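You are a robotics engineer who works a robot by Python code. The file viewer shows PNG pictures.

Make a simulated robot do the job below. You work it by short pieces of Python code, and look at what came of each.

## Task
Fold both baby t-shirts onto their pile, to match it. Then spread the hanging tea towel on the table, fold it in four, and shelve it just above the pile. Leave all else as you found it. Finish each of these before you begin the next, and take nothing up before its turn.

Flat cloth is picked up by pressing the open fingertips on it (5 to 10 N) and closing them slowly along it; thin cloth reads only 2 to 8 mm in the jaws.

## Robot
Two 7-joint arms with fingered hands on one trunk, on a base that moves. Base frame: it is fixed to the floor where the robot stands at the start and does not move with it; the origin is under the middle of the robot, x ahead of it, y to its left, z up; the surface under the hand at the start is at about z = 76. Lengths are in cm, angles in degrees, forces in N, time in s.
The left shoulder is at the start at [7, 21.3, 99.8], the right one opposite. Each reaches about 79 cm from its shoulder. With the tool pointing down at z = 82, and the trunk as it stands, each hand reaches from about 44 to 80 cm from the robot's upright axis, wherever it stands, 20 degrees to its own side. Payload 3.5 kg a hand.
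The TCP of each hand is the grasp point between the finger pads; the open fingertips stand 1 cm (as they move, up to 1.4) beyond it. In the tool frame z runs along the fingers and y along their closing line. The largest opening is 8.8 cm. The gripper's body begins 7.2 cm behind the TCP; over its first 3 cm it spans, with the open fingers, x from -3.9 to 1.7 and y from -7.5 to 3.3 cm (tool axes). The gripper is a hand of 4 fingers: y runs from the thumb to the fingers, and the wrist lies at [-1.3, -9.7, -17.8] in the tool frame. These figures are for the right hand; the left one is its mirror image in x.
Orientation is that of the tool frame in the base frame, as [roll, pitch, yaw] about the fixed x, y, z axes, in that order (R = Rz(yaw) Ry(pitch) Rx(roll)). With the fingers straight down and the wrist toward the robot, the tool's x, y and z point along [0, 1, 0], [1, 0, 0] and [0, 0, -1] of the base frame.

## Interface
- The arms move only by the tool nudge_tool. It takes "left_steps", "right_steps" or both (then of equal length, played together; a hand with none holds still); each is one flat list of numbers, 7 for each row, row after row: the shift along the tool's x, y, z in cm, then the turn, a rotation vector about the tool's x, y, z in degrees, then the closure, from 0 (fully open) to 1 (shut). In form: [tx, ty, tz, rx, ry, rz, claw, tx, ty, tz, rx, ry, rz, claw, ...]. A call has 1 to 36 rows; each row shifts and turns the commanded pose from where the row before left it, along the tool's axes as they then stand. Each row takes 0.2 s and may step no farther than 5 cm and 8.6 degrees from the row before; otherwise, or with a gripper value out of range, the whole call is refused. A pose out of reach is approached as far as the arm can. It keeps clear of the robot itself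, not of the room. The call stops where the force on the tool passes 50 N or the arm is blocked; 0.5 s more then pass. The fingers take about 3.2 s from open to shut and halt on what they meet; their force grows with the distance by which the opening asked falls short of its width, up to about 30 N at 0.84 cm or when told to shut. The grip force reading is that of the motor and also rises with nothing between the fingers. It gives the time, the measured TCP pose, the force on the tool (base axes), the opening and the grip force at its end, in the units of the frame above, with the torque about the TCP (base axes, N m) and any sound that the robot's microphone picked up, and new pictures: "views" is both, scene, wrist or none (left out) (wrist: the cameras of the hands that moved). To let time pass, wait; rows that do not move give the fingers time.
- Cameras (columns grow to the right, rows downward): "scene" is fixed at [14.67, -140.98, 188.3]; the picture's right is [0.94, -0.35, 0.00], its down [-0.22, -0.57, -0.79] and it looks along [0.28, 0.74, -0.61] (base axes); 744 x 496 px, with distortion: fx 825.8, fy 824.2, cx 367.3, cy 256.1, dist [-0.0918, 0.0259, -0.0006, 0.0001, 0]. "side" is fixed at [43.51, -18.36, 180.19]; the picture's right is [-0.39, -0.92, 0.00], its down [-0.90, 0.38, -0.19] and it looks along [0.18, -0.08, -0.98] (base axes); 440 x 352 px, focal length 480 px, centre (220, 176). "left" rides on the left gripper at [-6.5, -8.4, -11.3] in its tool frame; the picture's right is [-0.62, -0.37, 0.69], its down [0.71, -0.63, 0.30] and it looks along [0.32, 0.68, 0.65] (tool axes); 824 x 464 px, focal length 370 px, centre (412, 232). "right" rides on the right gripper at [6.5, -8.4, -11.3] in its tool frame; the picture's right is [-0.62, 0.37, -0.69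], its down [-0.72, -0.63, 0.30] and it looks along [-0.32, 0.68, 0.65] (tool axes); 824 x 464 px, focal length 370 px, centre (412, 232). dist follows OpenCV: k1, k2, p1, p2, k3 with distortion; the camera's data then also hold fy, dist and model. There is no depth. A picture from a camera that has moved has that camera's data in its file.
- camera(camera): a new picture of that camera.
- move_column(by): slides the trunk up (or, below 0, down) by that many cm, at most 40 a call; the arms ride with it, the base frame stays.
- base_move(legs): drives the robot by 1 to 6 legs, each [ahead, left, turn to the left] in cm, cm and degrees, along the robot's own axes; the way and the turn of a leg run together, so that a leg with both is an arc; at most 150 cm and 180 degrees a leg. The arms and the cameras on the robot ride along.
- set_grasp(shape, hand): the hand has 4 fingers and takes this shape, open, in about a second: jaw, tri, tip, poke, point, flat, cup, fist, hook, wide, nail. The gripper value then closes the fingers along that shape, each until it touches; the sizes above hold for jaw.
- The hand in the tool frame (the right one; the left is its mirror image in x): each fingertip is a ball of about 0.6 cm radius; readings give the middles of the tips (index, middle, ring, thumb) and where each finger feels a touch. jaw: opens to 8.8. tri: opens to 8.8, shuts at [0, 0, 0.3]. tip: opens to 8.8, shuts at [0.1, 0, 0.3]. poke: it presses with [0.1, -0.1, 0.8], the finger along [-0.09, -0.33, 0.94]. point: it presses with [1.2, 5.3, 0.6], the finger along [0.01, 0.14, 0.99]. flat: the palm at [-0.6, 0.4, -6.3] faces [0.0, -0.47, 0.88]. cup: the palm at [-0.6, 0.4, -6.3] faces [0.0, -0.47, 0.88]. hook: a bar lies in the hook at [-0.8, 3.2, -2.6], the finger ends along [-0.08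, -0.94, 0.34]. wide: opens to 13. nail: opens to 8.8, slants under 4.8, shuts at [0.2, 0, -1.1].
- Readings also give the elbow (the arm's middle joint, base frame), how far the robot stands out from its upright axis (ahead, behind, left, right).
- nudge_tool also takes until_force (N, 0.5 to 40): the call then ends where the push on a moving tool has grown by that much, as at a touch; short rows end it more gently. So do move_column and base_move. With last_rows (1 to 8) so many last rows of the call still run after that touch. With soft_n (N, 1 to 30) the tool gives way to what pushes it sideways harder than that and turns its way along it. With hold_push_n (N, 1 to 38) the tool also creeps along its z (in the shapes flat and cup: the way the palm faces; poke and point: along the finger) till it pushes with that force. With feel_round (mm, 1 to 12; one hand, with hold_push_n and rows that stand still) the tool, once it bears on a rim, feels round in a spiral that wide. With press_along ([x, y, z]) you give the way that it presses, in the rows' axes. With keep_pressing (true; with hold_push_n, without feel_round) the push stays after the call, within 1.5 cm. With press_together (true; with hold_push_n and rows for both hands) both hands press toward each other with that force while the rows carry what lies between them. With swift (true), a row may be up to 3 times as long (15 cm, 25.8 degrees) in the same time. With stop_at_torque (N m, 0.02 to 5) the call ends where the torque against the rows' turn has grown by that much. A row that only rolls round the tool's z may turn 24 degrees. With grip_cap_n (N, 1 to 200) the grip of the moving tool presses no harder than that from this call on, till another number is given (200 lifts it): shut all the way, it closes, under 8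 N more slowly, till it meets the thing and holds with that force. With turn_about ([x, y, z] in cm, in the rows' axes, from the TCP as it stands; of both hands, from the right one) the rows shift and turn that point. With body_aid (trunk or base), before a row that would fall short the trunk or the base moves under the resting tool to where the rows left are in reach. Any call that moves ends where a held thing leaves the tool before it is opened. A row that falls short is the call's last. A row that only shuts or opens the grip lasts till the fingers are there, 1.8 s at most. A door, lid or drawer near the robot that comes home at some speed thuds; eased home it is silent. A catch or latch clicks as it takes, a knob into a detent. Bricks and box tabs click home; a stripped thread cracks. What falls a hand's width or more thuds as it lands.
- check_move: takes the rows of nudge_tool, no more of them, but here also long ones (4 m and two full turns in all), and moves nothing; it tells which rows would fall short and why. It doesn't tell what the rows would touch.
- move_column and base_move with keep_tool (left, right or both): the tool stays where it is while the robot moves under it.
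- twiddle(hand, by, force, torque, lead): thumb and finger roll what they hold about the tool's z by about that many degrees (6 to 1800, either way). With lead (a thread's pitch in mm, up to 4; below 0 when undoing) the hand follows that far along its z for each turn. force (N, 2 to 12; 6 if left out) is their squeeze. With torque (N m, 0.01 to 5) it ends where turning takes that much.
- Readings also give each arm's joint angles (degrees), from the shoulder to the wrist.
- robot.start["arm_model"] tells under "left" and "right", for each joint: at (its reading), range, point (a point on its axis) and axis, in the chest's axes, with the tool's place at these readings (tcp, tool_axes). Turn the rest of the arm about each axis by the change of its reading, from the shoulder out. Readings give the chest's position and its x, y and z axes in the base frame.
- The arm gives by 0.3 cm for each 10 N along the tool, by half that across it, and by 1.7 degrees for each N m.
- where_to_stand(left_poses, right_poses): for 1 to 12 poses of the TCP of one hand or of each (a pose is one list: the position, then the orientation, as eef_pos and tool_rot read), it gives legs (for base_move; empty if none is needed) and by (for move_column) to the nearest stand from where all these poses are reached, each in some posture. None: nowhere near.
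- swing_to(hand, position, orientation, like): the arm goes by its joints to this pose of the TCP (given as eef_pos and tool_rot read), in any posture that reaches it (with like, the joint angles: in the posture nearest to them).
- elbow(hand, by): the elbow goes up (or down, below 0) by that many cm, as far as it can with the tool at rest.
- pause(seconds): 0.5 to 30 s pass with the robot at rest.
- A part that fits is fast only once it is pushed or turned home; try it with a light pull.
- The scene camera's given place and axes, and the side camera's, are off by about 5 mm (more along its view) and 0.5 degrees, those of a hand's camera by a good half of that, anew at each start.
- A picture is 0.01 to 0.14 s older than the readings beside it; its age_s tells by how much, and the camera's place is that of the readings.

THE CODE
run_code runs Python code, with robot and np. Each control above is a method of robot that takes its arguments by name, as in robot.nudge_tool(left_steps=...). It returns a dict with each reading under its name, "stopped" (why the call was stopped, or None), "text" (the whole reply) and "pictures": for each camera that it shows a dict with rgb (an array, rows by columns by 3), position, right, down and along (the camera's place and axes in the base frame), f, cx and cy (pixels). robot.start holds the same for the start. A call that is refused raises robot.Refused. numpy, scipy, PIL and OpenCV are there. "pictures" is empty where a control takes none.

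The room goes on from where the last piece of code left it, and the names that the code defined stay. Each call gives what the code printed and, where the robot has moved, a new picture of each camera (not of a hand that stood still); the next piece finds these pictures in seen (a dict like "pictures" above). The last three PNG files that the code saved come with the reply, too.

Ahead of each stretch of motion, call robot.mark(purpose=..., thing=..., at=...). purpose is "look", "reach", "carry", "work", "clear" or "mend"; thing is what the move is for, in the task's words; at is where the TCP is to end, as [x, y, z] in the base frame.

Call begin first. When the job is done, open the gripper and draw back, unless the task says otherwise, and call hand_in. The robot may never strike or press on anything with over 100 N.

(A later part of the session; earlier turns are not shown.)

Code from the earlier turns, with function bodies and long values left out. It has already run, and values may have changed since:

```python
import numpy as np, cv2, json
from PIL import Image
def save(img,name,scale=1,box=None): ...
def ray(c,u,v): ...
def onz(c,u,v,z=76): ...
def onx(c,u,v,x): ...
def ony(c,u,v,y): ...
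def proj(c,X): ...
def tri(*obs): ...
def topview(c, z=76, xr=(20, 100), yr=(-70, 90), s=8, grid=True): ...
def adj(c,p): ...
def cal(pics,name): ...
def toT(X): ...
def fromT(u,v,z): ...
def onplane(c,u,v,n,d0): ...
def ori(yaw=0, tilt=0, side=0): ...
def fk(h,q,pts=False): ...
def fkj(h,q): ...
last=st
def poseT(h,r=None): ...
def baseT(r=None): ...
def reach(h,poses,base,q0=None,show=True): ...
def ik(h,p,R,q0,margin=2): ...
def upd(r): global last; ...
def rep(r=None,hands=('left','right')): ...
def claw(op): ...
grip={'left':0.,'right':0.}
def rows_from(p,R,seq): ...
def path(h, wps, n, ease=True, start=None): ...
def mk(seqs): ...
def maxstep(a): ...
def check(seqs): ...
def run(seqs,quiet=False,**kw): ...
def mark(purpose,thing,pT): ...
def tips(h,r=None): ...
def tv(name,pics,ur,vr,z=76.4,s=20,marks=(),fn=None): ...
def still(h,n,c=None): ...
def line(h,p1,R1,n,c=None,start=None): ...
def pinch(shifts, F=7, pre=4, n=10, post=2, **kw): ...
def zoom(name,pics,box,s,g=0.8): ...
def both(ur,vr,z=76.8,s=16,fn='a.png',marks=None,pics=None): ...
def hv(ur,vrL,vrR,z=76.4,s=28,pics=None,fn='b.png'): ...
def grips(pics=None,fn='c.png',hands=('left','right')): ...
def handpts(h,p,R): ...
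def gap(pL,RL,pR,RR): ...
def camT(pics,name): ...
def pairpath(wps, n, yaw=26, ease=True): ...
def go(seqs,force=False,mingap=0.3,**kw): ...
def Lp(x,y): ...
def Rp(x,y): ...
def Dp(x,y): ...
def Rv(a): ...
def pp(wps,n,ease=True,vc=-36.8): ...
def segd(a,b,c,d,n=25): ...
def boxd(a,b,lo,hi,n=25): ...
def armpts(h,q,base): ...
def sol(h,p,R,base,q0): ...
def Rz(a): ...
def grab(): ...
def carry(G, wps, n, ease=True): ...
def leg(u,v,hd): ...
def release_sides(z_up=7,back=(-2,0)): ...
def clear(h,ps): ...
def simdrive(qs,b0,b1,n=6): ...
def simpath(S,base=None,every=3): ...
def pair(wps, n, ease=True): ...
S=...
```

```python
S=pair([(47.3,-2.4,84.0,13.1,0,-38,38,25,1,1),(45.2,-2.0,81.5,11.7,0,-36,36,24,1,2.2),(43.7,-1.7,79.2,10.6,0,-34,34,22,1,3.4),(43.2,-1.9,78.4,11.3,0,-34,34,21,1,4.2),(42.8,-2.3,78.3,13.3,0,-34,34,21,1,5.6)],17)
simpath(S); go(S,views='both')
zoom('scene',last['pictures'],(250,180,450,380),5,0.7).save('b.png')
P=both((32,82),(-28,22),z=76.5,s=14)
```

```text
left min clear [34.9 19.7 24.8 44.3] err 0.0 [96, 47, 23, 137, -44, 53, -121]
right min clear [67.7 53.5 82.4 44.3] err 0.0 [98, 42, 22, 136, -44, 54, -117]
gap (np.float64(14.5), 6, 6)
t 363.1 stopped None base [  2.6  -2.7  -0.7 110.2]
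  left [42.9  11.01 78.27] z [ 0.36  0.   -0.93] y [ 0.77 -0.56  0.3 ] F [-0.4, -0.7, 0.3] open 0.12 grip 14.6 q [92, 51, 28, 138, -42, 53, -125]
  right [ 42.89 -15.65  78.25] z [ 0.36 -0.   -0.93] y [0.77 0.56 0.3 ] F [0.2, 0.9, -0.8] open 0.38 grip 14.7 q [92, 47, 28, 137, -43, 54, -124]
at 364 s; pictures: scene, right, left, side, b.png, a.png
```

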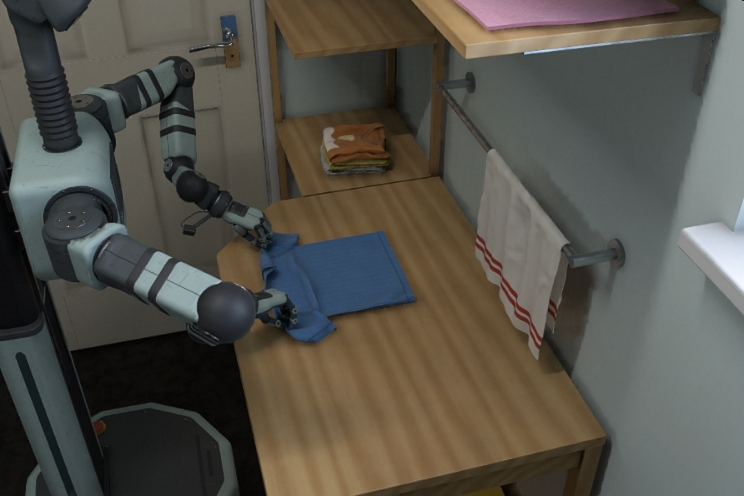

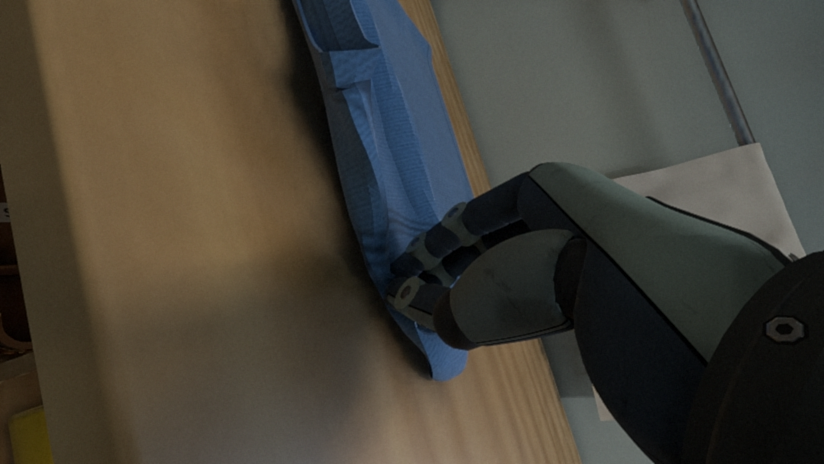

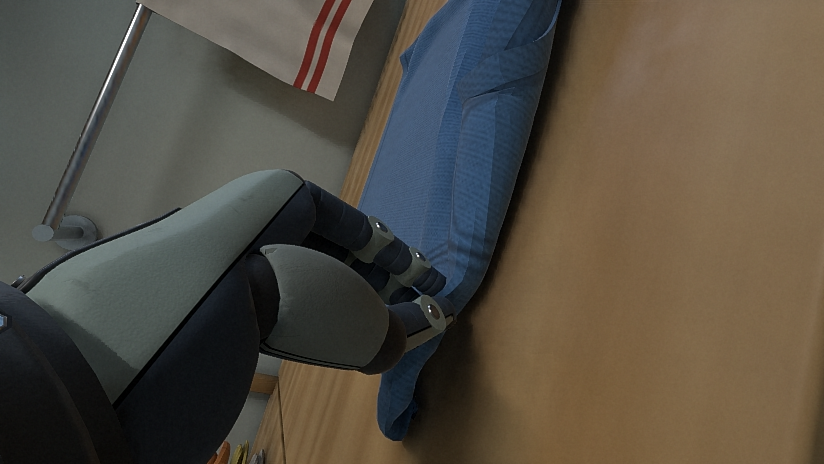

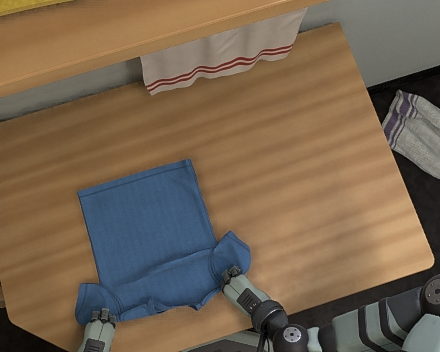

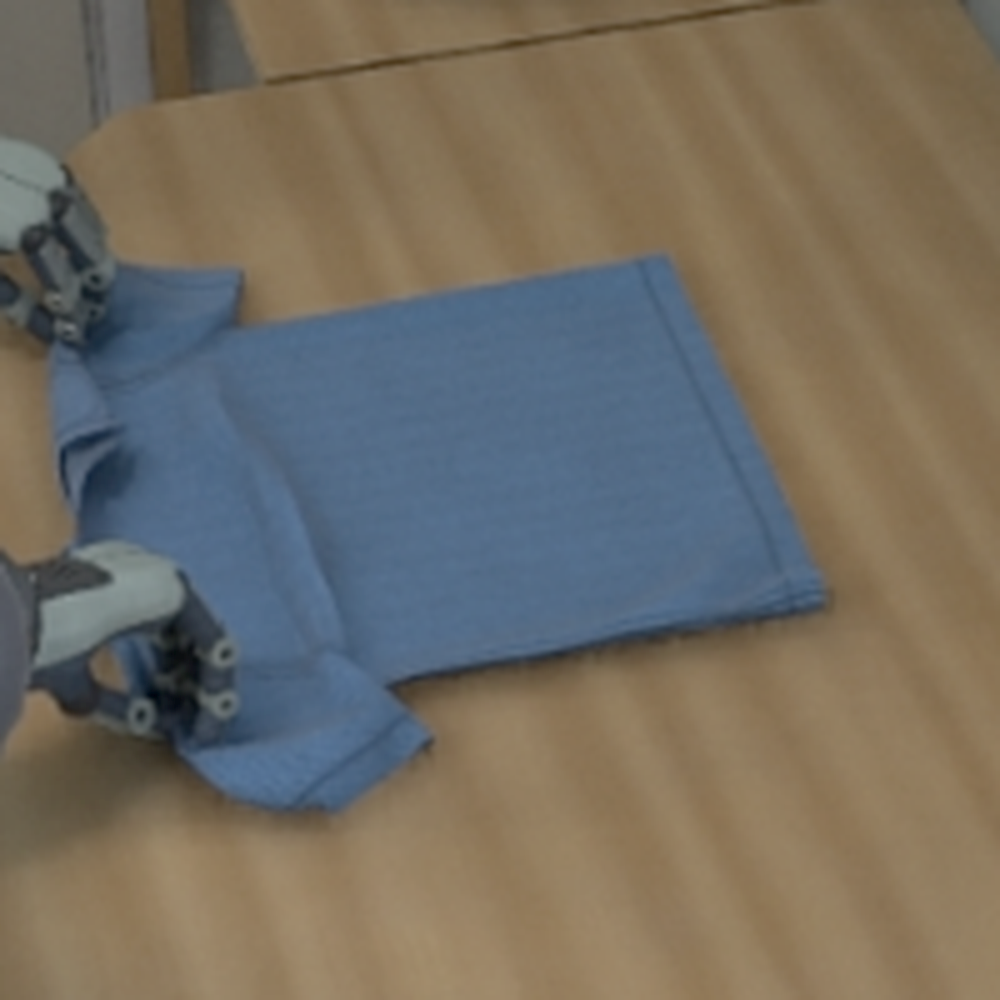

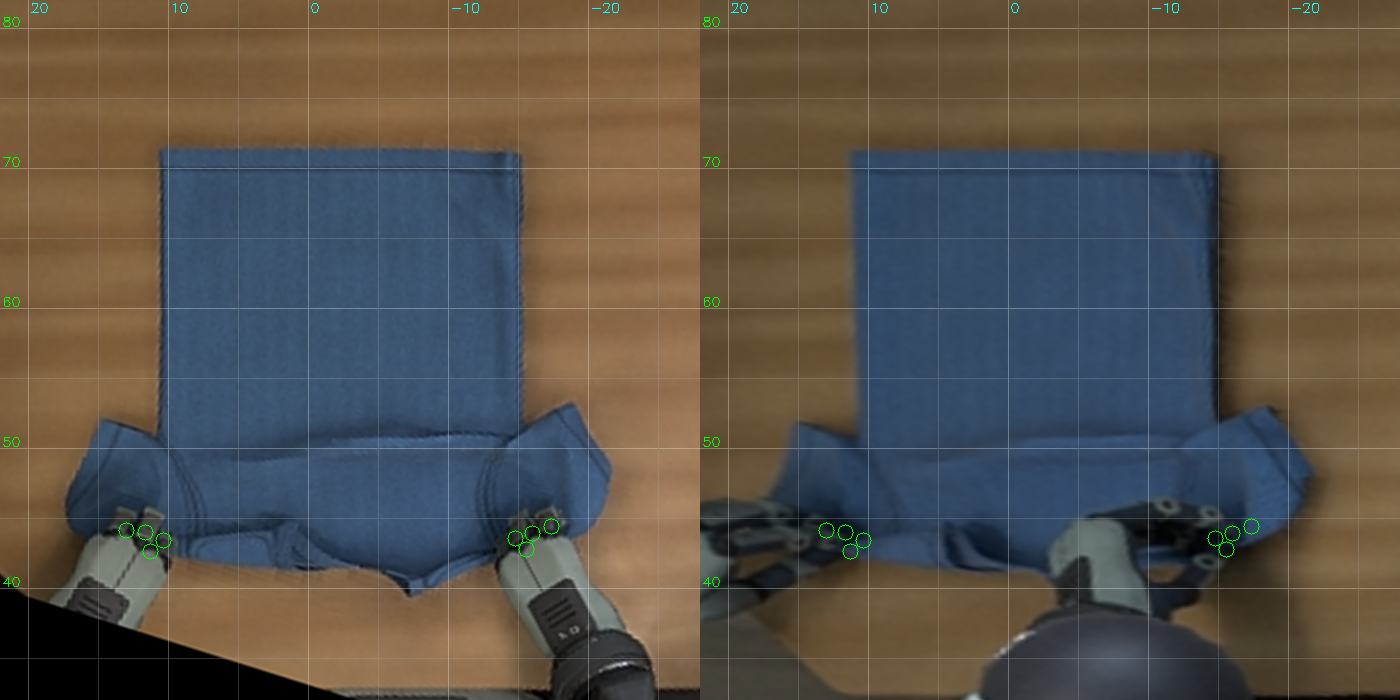

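```python
mark('mend','blue t-shirt',(38,2.5,78.3))
c=claw(3.0)
S=dict(left=path('left',[((42.3,11.3,78.4),ori(-36,14),claw(1.8),3),((41.0,12.0,78.6),ori(-36,8),c,6),((41.5,11.0,82),ori(-32,4),claw(3.8),9),((44.5,4.5,82.5),ori(-22,0),claw(4.5),14)],14,ease=False))
simpath(S); go(S,views='wrist')
pr=robot.camera(camera='right')['pictures']
P=both((32,62),(-20,22),z=76.5,s=16)
zoom('scene',P,(240,200,380,340),7,0.7).save('b.png')
Image.fromarray(np.vstack([last['pictures']['left']['rgb'],pr['right']['rgb']])).point(lambda v:255*(v/255)**0.7).save('c.png')
```

```text
left min clear [35.  19.4 24.3 43.5] err 0.0 [124, 16, 38, 131, 32, 34, -14]
gap (np.float64(14.7), 6, 6)
t 367.7 stopped None base [  2.6  -2.7  -0.7 110.2]
  left [44.44  4.51 82.46] z [-0.  0. -1.] y [ 0.93 -0.38 -0.  ] F [-0.2, 0.2, -0.1] open 4.36 grip 0.1 q [126, 13, 35, 132, 28, 34, -12]
at 368 s; pictures: scene, left, side, a.png, b.png, c.png
```

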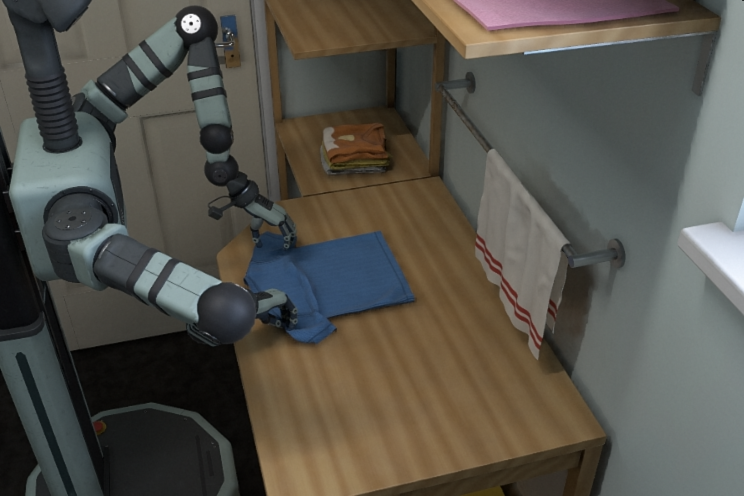

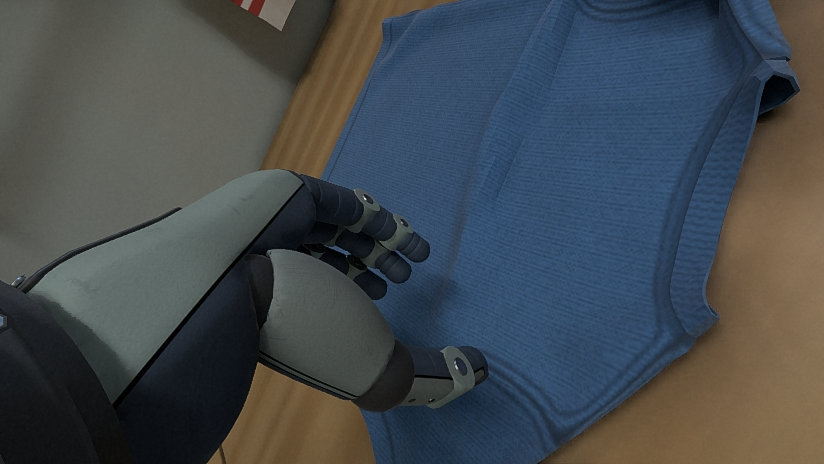

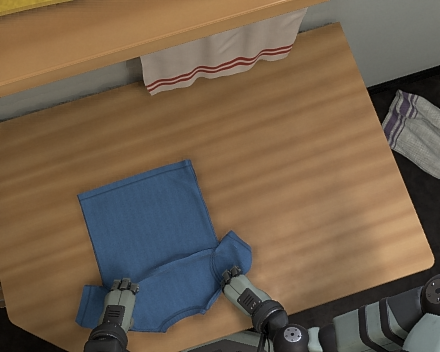

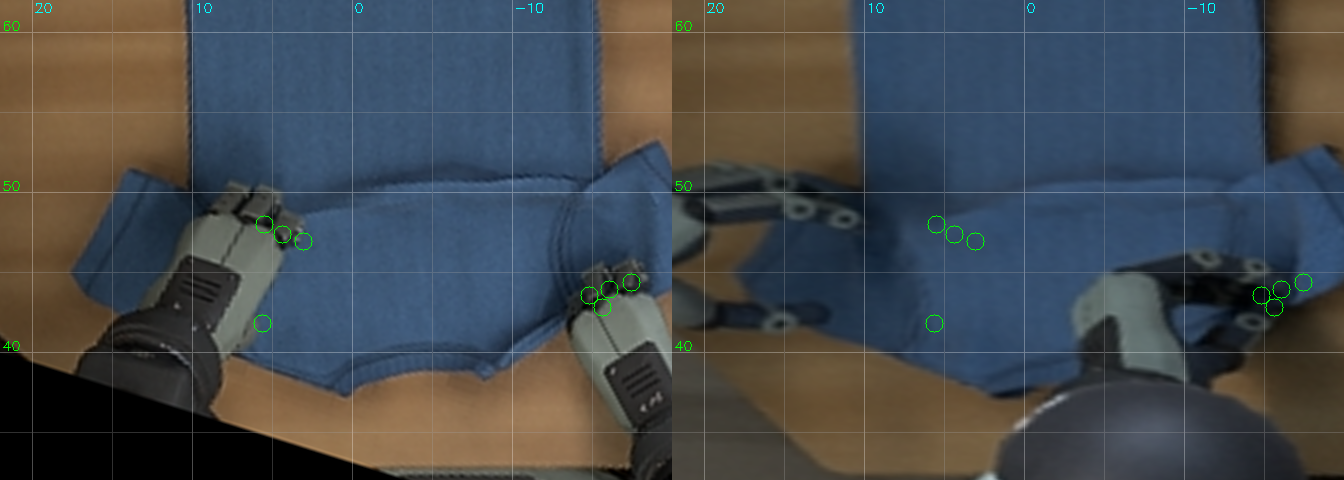

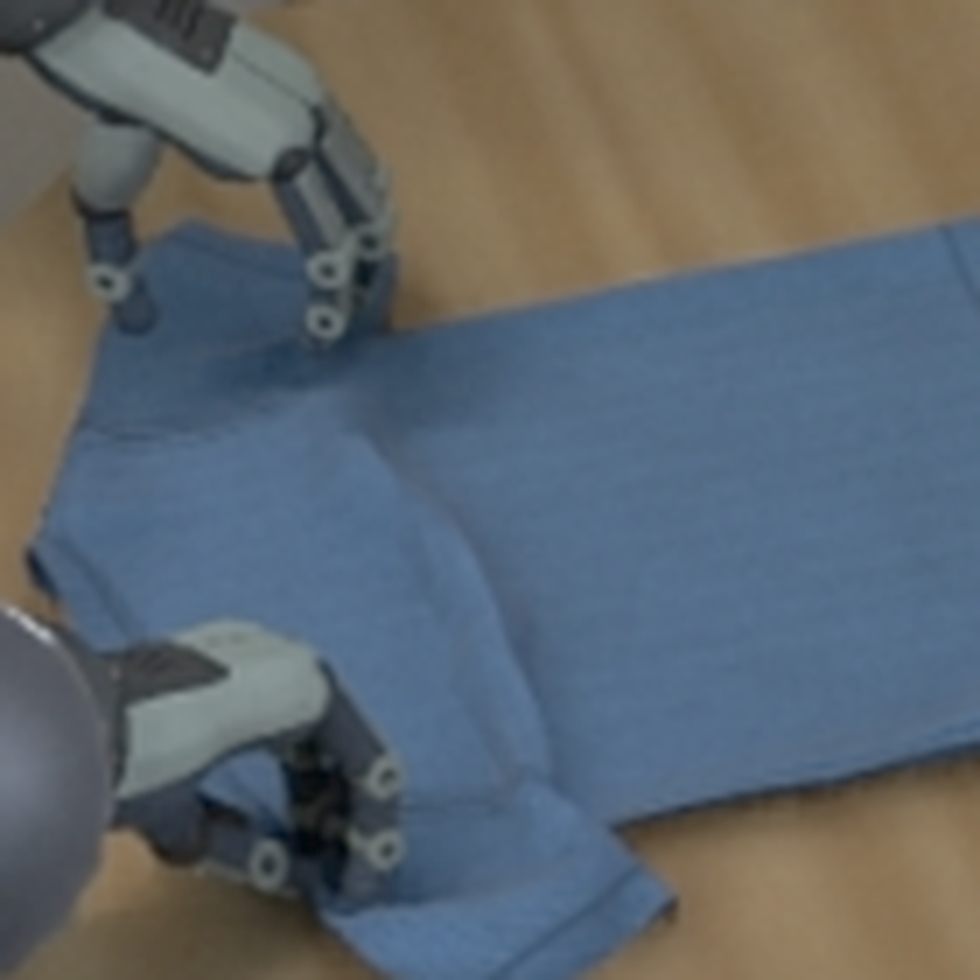

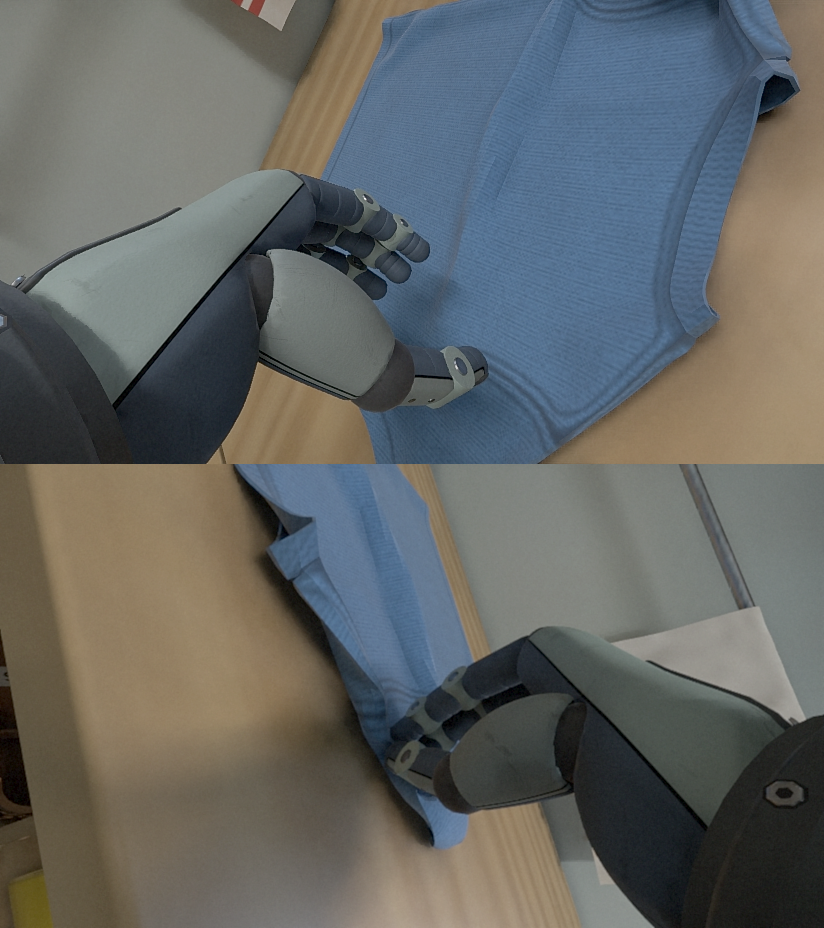

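```python
mark('work','blue t-shirt',(58,-7,77.4))
S=dict(left=path('left',[((53,-2,82),ori(-38,0),claw(3.6),1),((58,-7,80),ori(-48,0),claw(3.0),2),((58.2,-7.2,78.0),ori(-48,0),claw(3.0),2.6)],10))
go(S)
upd(robot.nudge_tool(left_steps=[0,0,0,0,0,0,grip['left']]*5,hold_push_n=4,keep_pressing=True)); rep(hands=['left'])
go(dict(right=path('right',[((40.6,-15.9,78.0),ori(34,12),1)],6,ease=False)),until_force=3,views='wrist')
P=both((32,75),(-26,22),z=76.5,s=14)
zoom('scene',P,(240,200,420,360),6,0.7).save('b.png')
```

```text
gap (np.float64(7.2), 0, 6)
t 370.5 stopped None base [  2.6  -2.7  -0.7 110.2]
  left [58.29 -7.24 77.97] z [ 0. -0. -1.] y [ 0.67 -0.74  0.  ] F [-0.6, -0.2, 0.1] open 3.12 grip 0.0 q [107, 0, 35, 82, 8, 1, -46]
t 371.9 stopped None base [  2.6  -2.7  -0.7 110.2]
  left [58.27 -7.22 77.34] z [ 0.   -0.01 -1.  ] y [ 0.67 -0.74  0.01] F [-0.7, 0.2, 0.9] open 3.12 grip 0.1 q [106, 0, 35, 81, 8, 1, -47]
gap (np.float64(7.1), 0, 6)
t 374.3 stopped None base [  2.6  -2.7  -0.7 110.2]
  right [ 40.54 -15.76  77.99] z [ 0.17  0.12 -0.98] y [0.82 0.54 0.21] F [1.5, 0.1, -0.9] open 0.37 grip 15.1 q [106, 48, 22, 138, -20, 44, -93]
at 374 s; pictures: scene, right, left, side, a.png, b.png
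```

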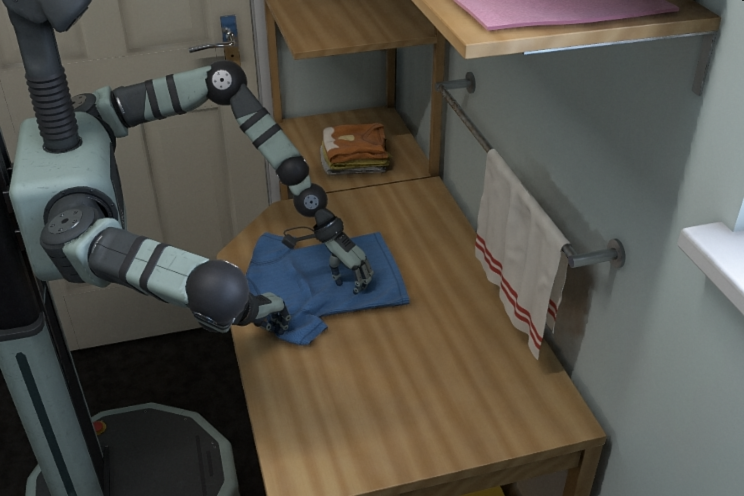

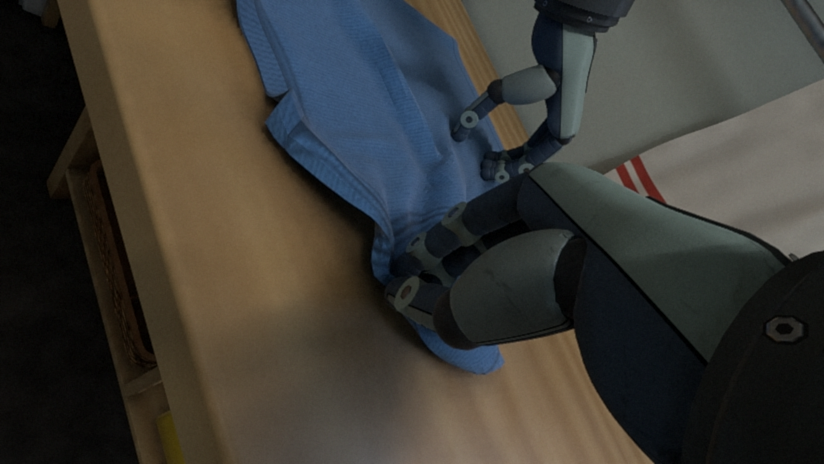

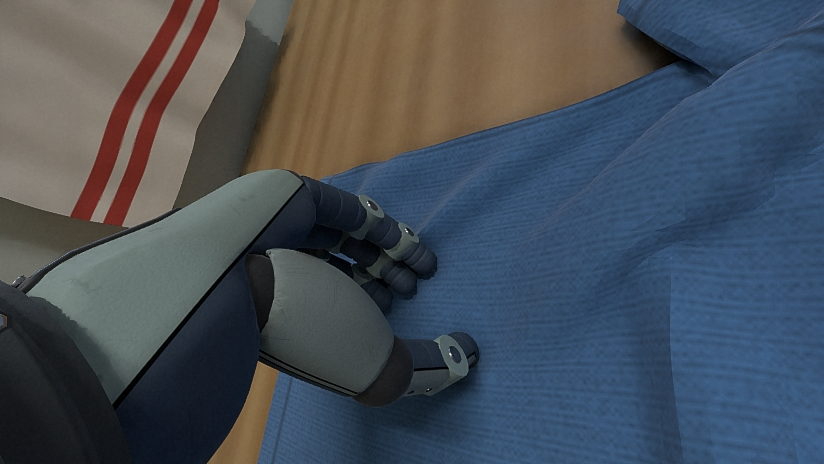

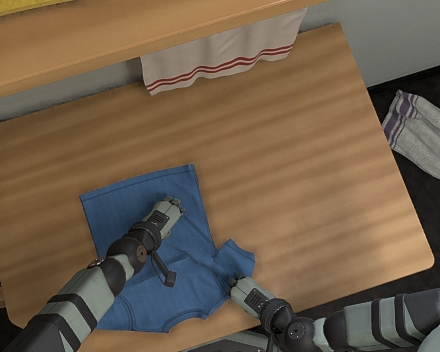

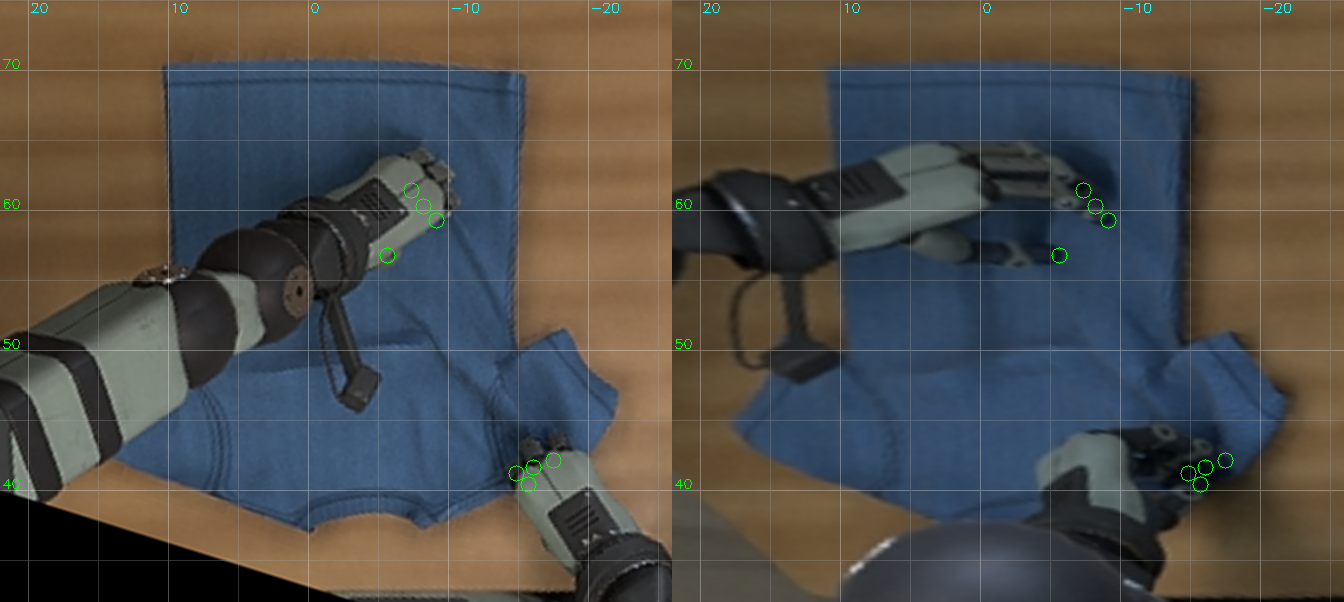

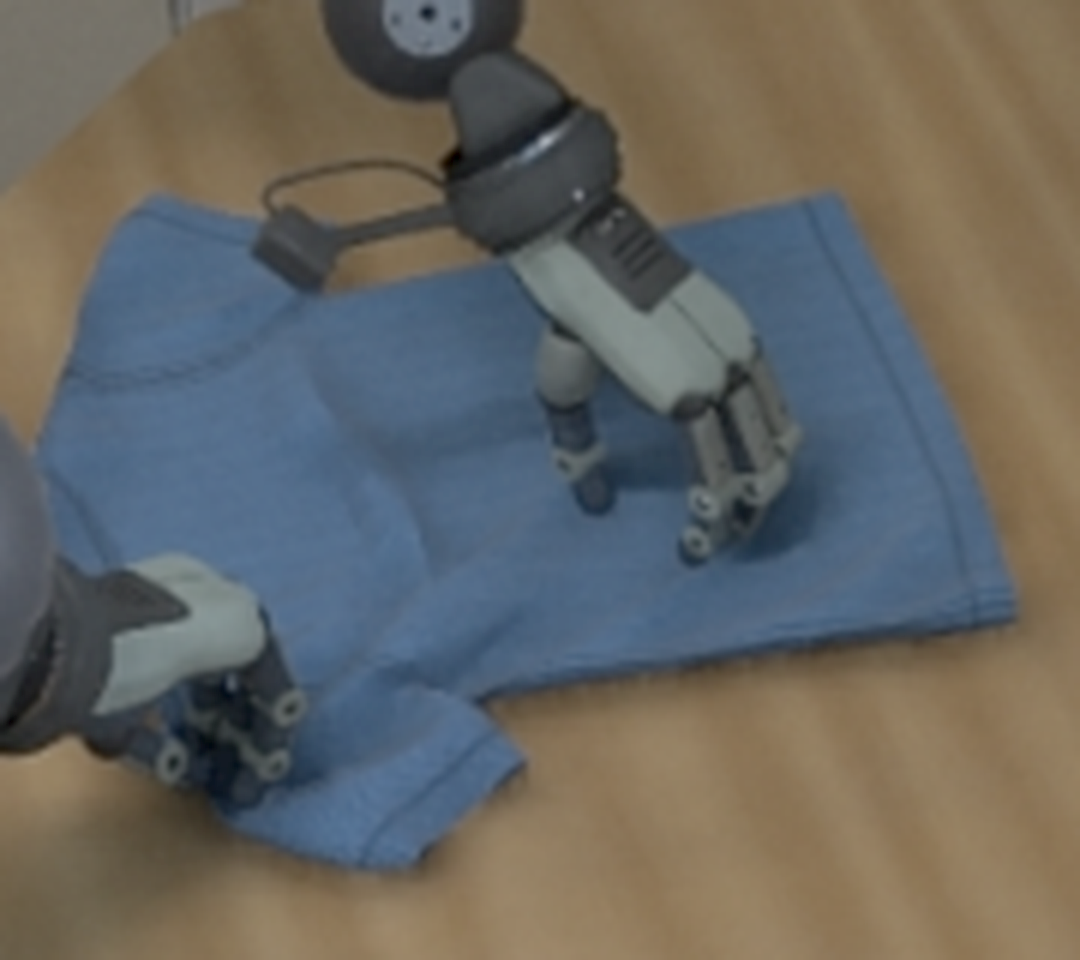

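```python
mark('reach','blue t-shirt',(67.5,8.8,77.4))
c=claw(2.4)
S=dict(left=path('left',[((58.3,-7.2,77.6),ori(-48,0),grip['left'],5),((58.4,-6.5,81),ori(-52,0),claw(2.8),8),((60,2,84),ori(-70,0),c,14),((61.3,9,83),ori(-86,0),c,22)],22,ease=False),
       right=path('right',[((40.2,-16.1,78.1),ori(34,8),claw(1.8),3),((39.0,-16.9,78.4),ori(34,3),claw(3.0),6),((39.2,-15.5,82.5),ori(40,0),claw(2.8),9),((40.5,-2,85),ori(55,0),c,15),((41,13.5,83.5),ori(66,0),c,22)],22,ease=False))
simpath(S); go(S)
upd(robot.base_move(legs=[leg(8.8,-2.7,-0.5)])); rep()
P=both((32,75),(-26,22),z=76.5,s=14)
pl=robot.camera(camera='left')['pictures']; pr=robot.camera(camera='right')['pictures']
Image.fromarray(np.hstack([tv('left',pl,(54,76),(-2,16),76.4,30,list(tips('left'))),tv('right',pr,(35,57),(2,22),76.4,30,list(tips('right')))])).save('b.png')
```

```text
left min clear [25.6  6.7 38.5 20.1] err 0.0 [106, 19, 33, 63, -1, -48, -93]
right min clear [50.7 29.3 57.6 42.8] err 0.0 [106, -4, 66, 101, 33, 12, -53]
gap (np.float64(8.0), 0, 6)
t 380.0 stopped None base [  2.6  -2.7  -0.7 110.1]
  left [61.3   9.07 82.89] z [-0.  0. -1.] y [ 0.08 -1.   -0.  ] F [-0.4, 0.4, 0.3] open 2.4 grip 0.0 q [109, 16, 22, 66, -16, -46, -82]
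  right [40.83 13.51 83.41] z [ 0. -0. -1.] y [ 0.4   0.91 -0.  ] F [0.4, -0.5, -0.5] open 2.5 grip 0.2 q [120, -13, 50, 104, 15, 9, -40]
t 381.8 stopped None base [  9.1  -2.5  -0.5 110.1]
  left [67.57  9.25 82.95] z [-0.  0. -1.] y [ 0.08 -1.   -0.  ] F [-0.2, -0.2, 0.1] open 2.4 grip 0.0 q [109, 16, 22, 66, -16, -45, -82]
  right [47.08 13.63 83.44] z [ 0. -0. -1.] y [ 0.4   0.92 -0.  ] F [0.0, -0.5, -0.7] open 2.5 grip 0.2 q [120, -13, 50, 104, 15, 9, -40]
at 382 s; pictures: scene, right, left, side, a.png, b.png
```

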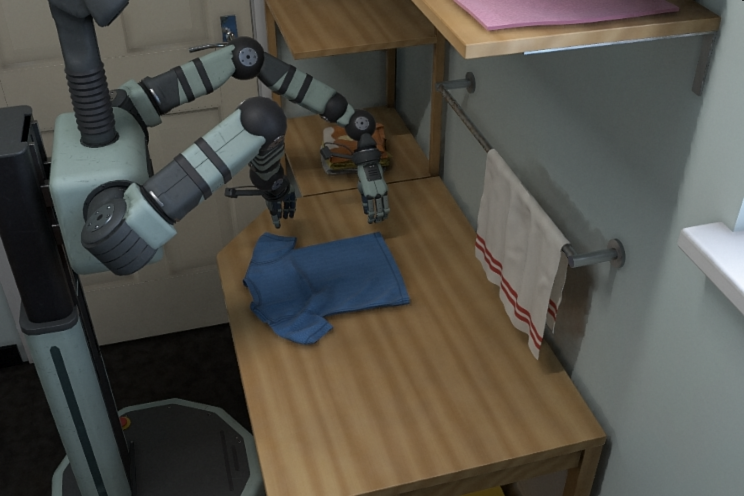

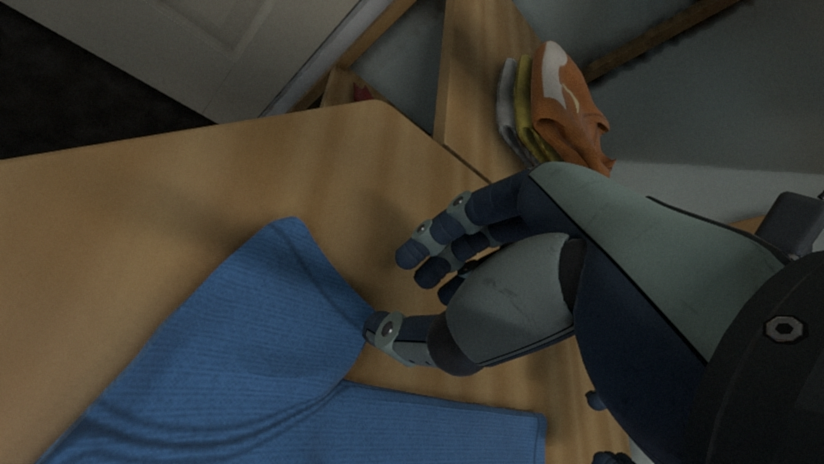

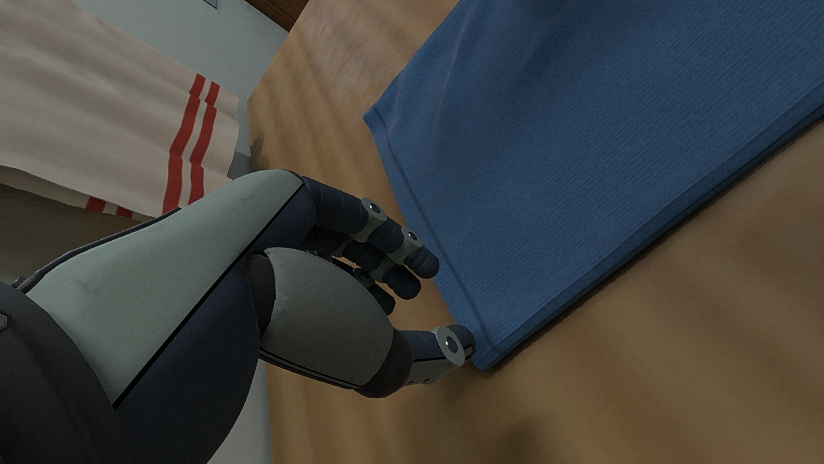

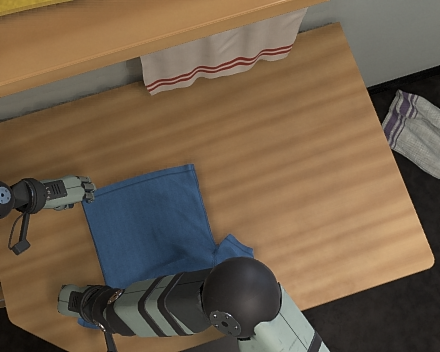

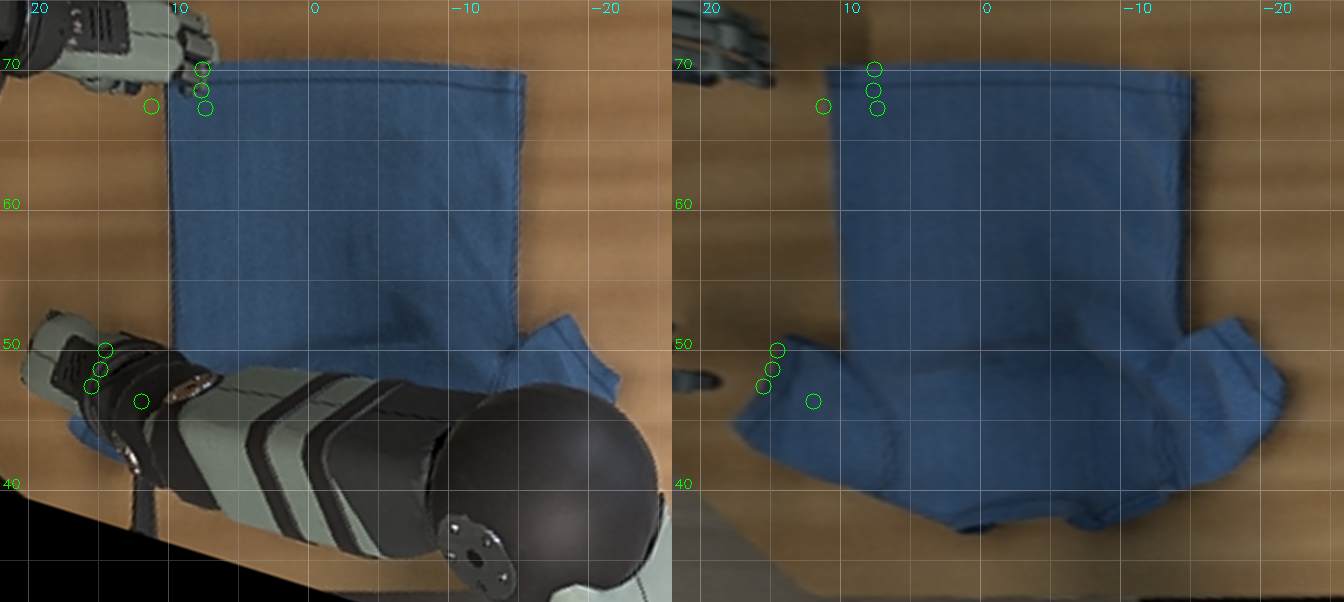

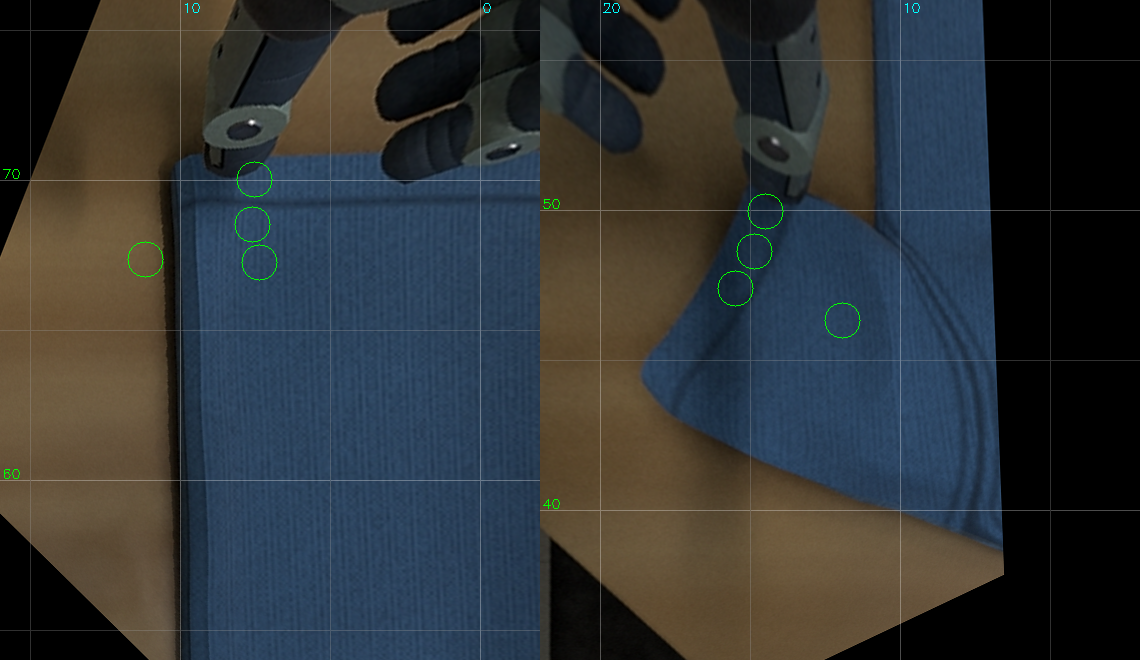

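```python
go(dict(left=path('left',[((67.5,9.0,79.5),ori(-88,0),grip['left'],1),((67.5,9.0,76.9),ori(-88,0),grip['left'],1.9)],7,ease=False),
        right=path('right',[((46.9,15.7,79.8),ori(66,0),grip['right'],1),((46.9,15.7,76.9),ori(66,0),grip['right'],1.9)],7,ease=False)),until_force=3)
pinch({'left':0.9,'right':-1.3},F=6,pre=4,n=7,post=2,grip_cap_n=16,views='wrist')
```

```text
gap (np.float64(8.3), 0, 5)
t 385.3 stopped stopped in row 7 (right hand): the force on the tool changed by as much as was asked; the commanded pose now lies on the row's line, as far along as the tool got base [  9.1  -2.5  -0.5 110.1]
  left [67.57  8.97 77.44] z [ 0.   -0.01 -1.  ] y [ 0.04 -1.    0.01] F [-0.3, 0.1, 0.6] open 2.38 grip 0.1 q [100, 15, 22, 58, -18, -46, -85]
  right [46.93 15.71 77.64] z [-0. -0. -1.] y [ 0.4   0.92 -0.  ] F [0.4, -0.4, 0.3] open 2.52 grip 0.0 q [106, -15, 51, 95, 19, 14, -47]
t 388.4 stopped None base [  9.1  -2.5  -0.5 110.1]
  left [67.63  8.06 77.22] z [ 0.   -0.01 -1.  ] y [ 0.04 -1.    0.01] F [-0.2, 1.6, 7.5] open 0.78 grip 16.4 q [99, 14, 23, 57, -18, -45, -84]
  right [46.46 14.67 77.49] z [ 0.    0.01 -1.  ] y [0.41 0.91 0.01] F [2.3, 1.8, 7.1] open 0.58 grip 15.9 q [107, -14, 51, 98, 18, 16, -48]
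at 388 s; pictures: scene, right, left, side
```

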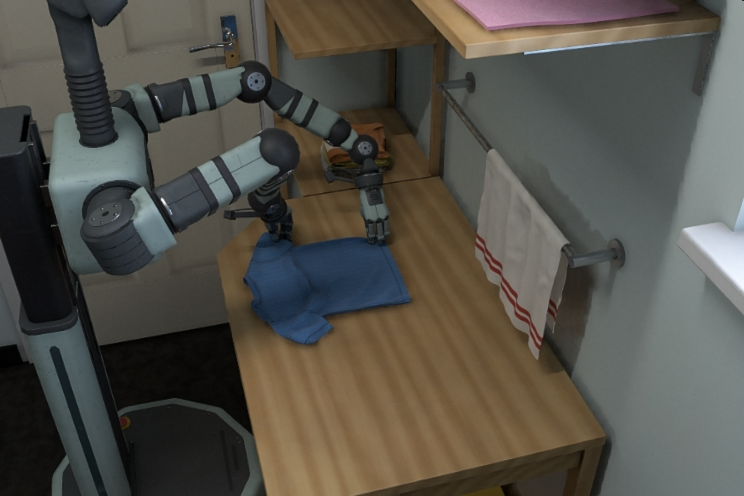

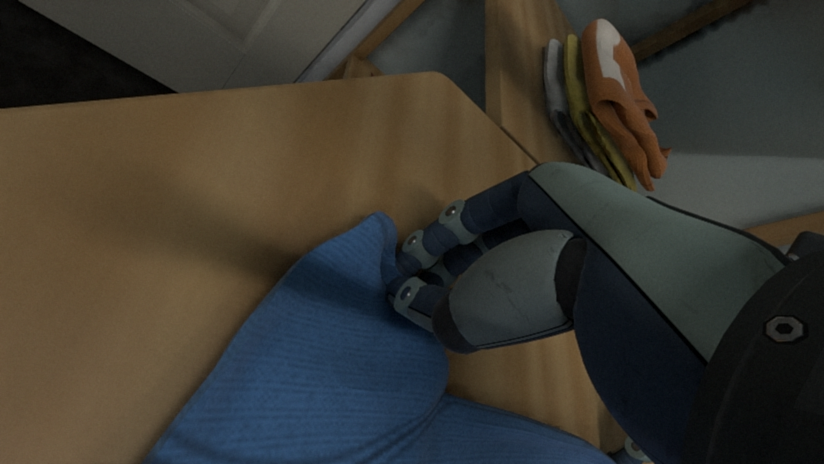

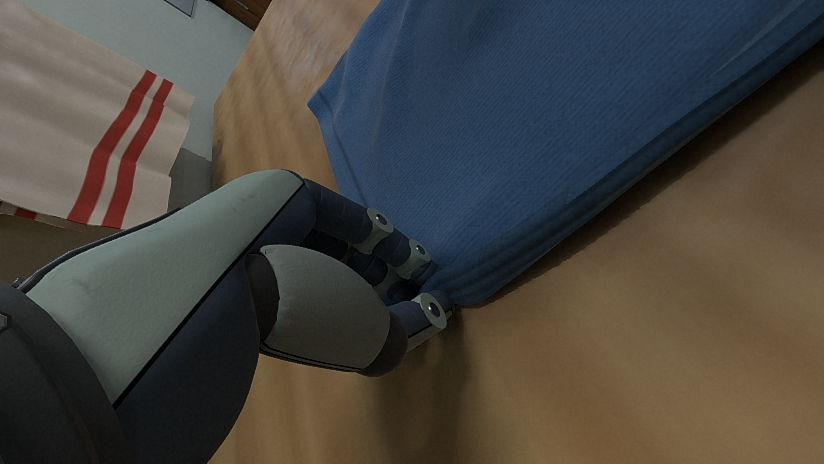

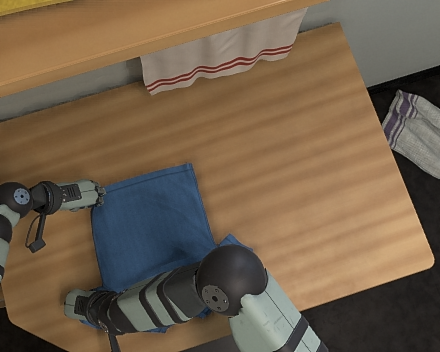

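```python
mark('work','blue t-shirt',(67.6,2.3,78.7))
sR=path('right',[([46.4,13.3,81.3],ori(72,5),1,1),([46.4,7.0,85.2],ori(82,15),1,2.1),([46.4,1.2,83.6],ori(92,25),1,3.1),([46.4,-2.2,80.2],ori(100,32),1,4)],16)
sL=path('left',[([67.7,7.8,78.9],ori(-88,-5),1,1),([67.7,6.1,80.1],ori(-88,-15),1,2.1),([67.7,4.3,79.8],ori(-88,-25),1,3.1),([67.7,3.2,79.0],ori(-88,-32),1,4)],16)
S=dict(left=sL,right=sR); simpath(S); go(S,views='wrist')
P=both((32,75),(-26,22),z=77,s=14)
zoom('scene',P,(240,200,420,360),6,0.7).save('b.png')
```

```text
left min clear [20.5  6.5 40.9 13.7] err 0.0 [100, -13, 17, 44, 17, -54, -85]
right min clear [45.7 29.2 58.  34.3] err 0.0 [92, 36, 45, 104, -13, -29, -113]
gap (np.float64(9.0), 0, 5)
t 392.8 stopped None base [  9.1  -2.5  -0.5 110.2]
  left [67.66  3.03 78.64] z [-0.02  0.54 -0.84] y [ 0.03 -0.84 -0.54] F [-0.5, 0.1, 0.1] open 0.34 grip 16.1 q [103, -15, 10, 48, 3, -53, -74]
  right [46.25 -2.4  79.89] z [-0.09  0.51 -0.85] y [-0.15  0.84  0.52] F [0.1, -0.4, -0.4] open 0.14 grip 16.5 q [98, 29, 32, 105, -27, -26, -107]
at 393 s; pictures: scene, right, left, side, a.png, b.png
```

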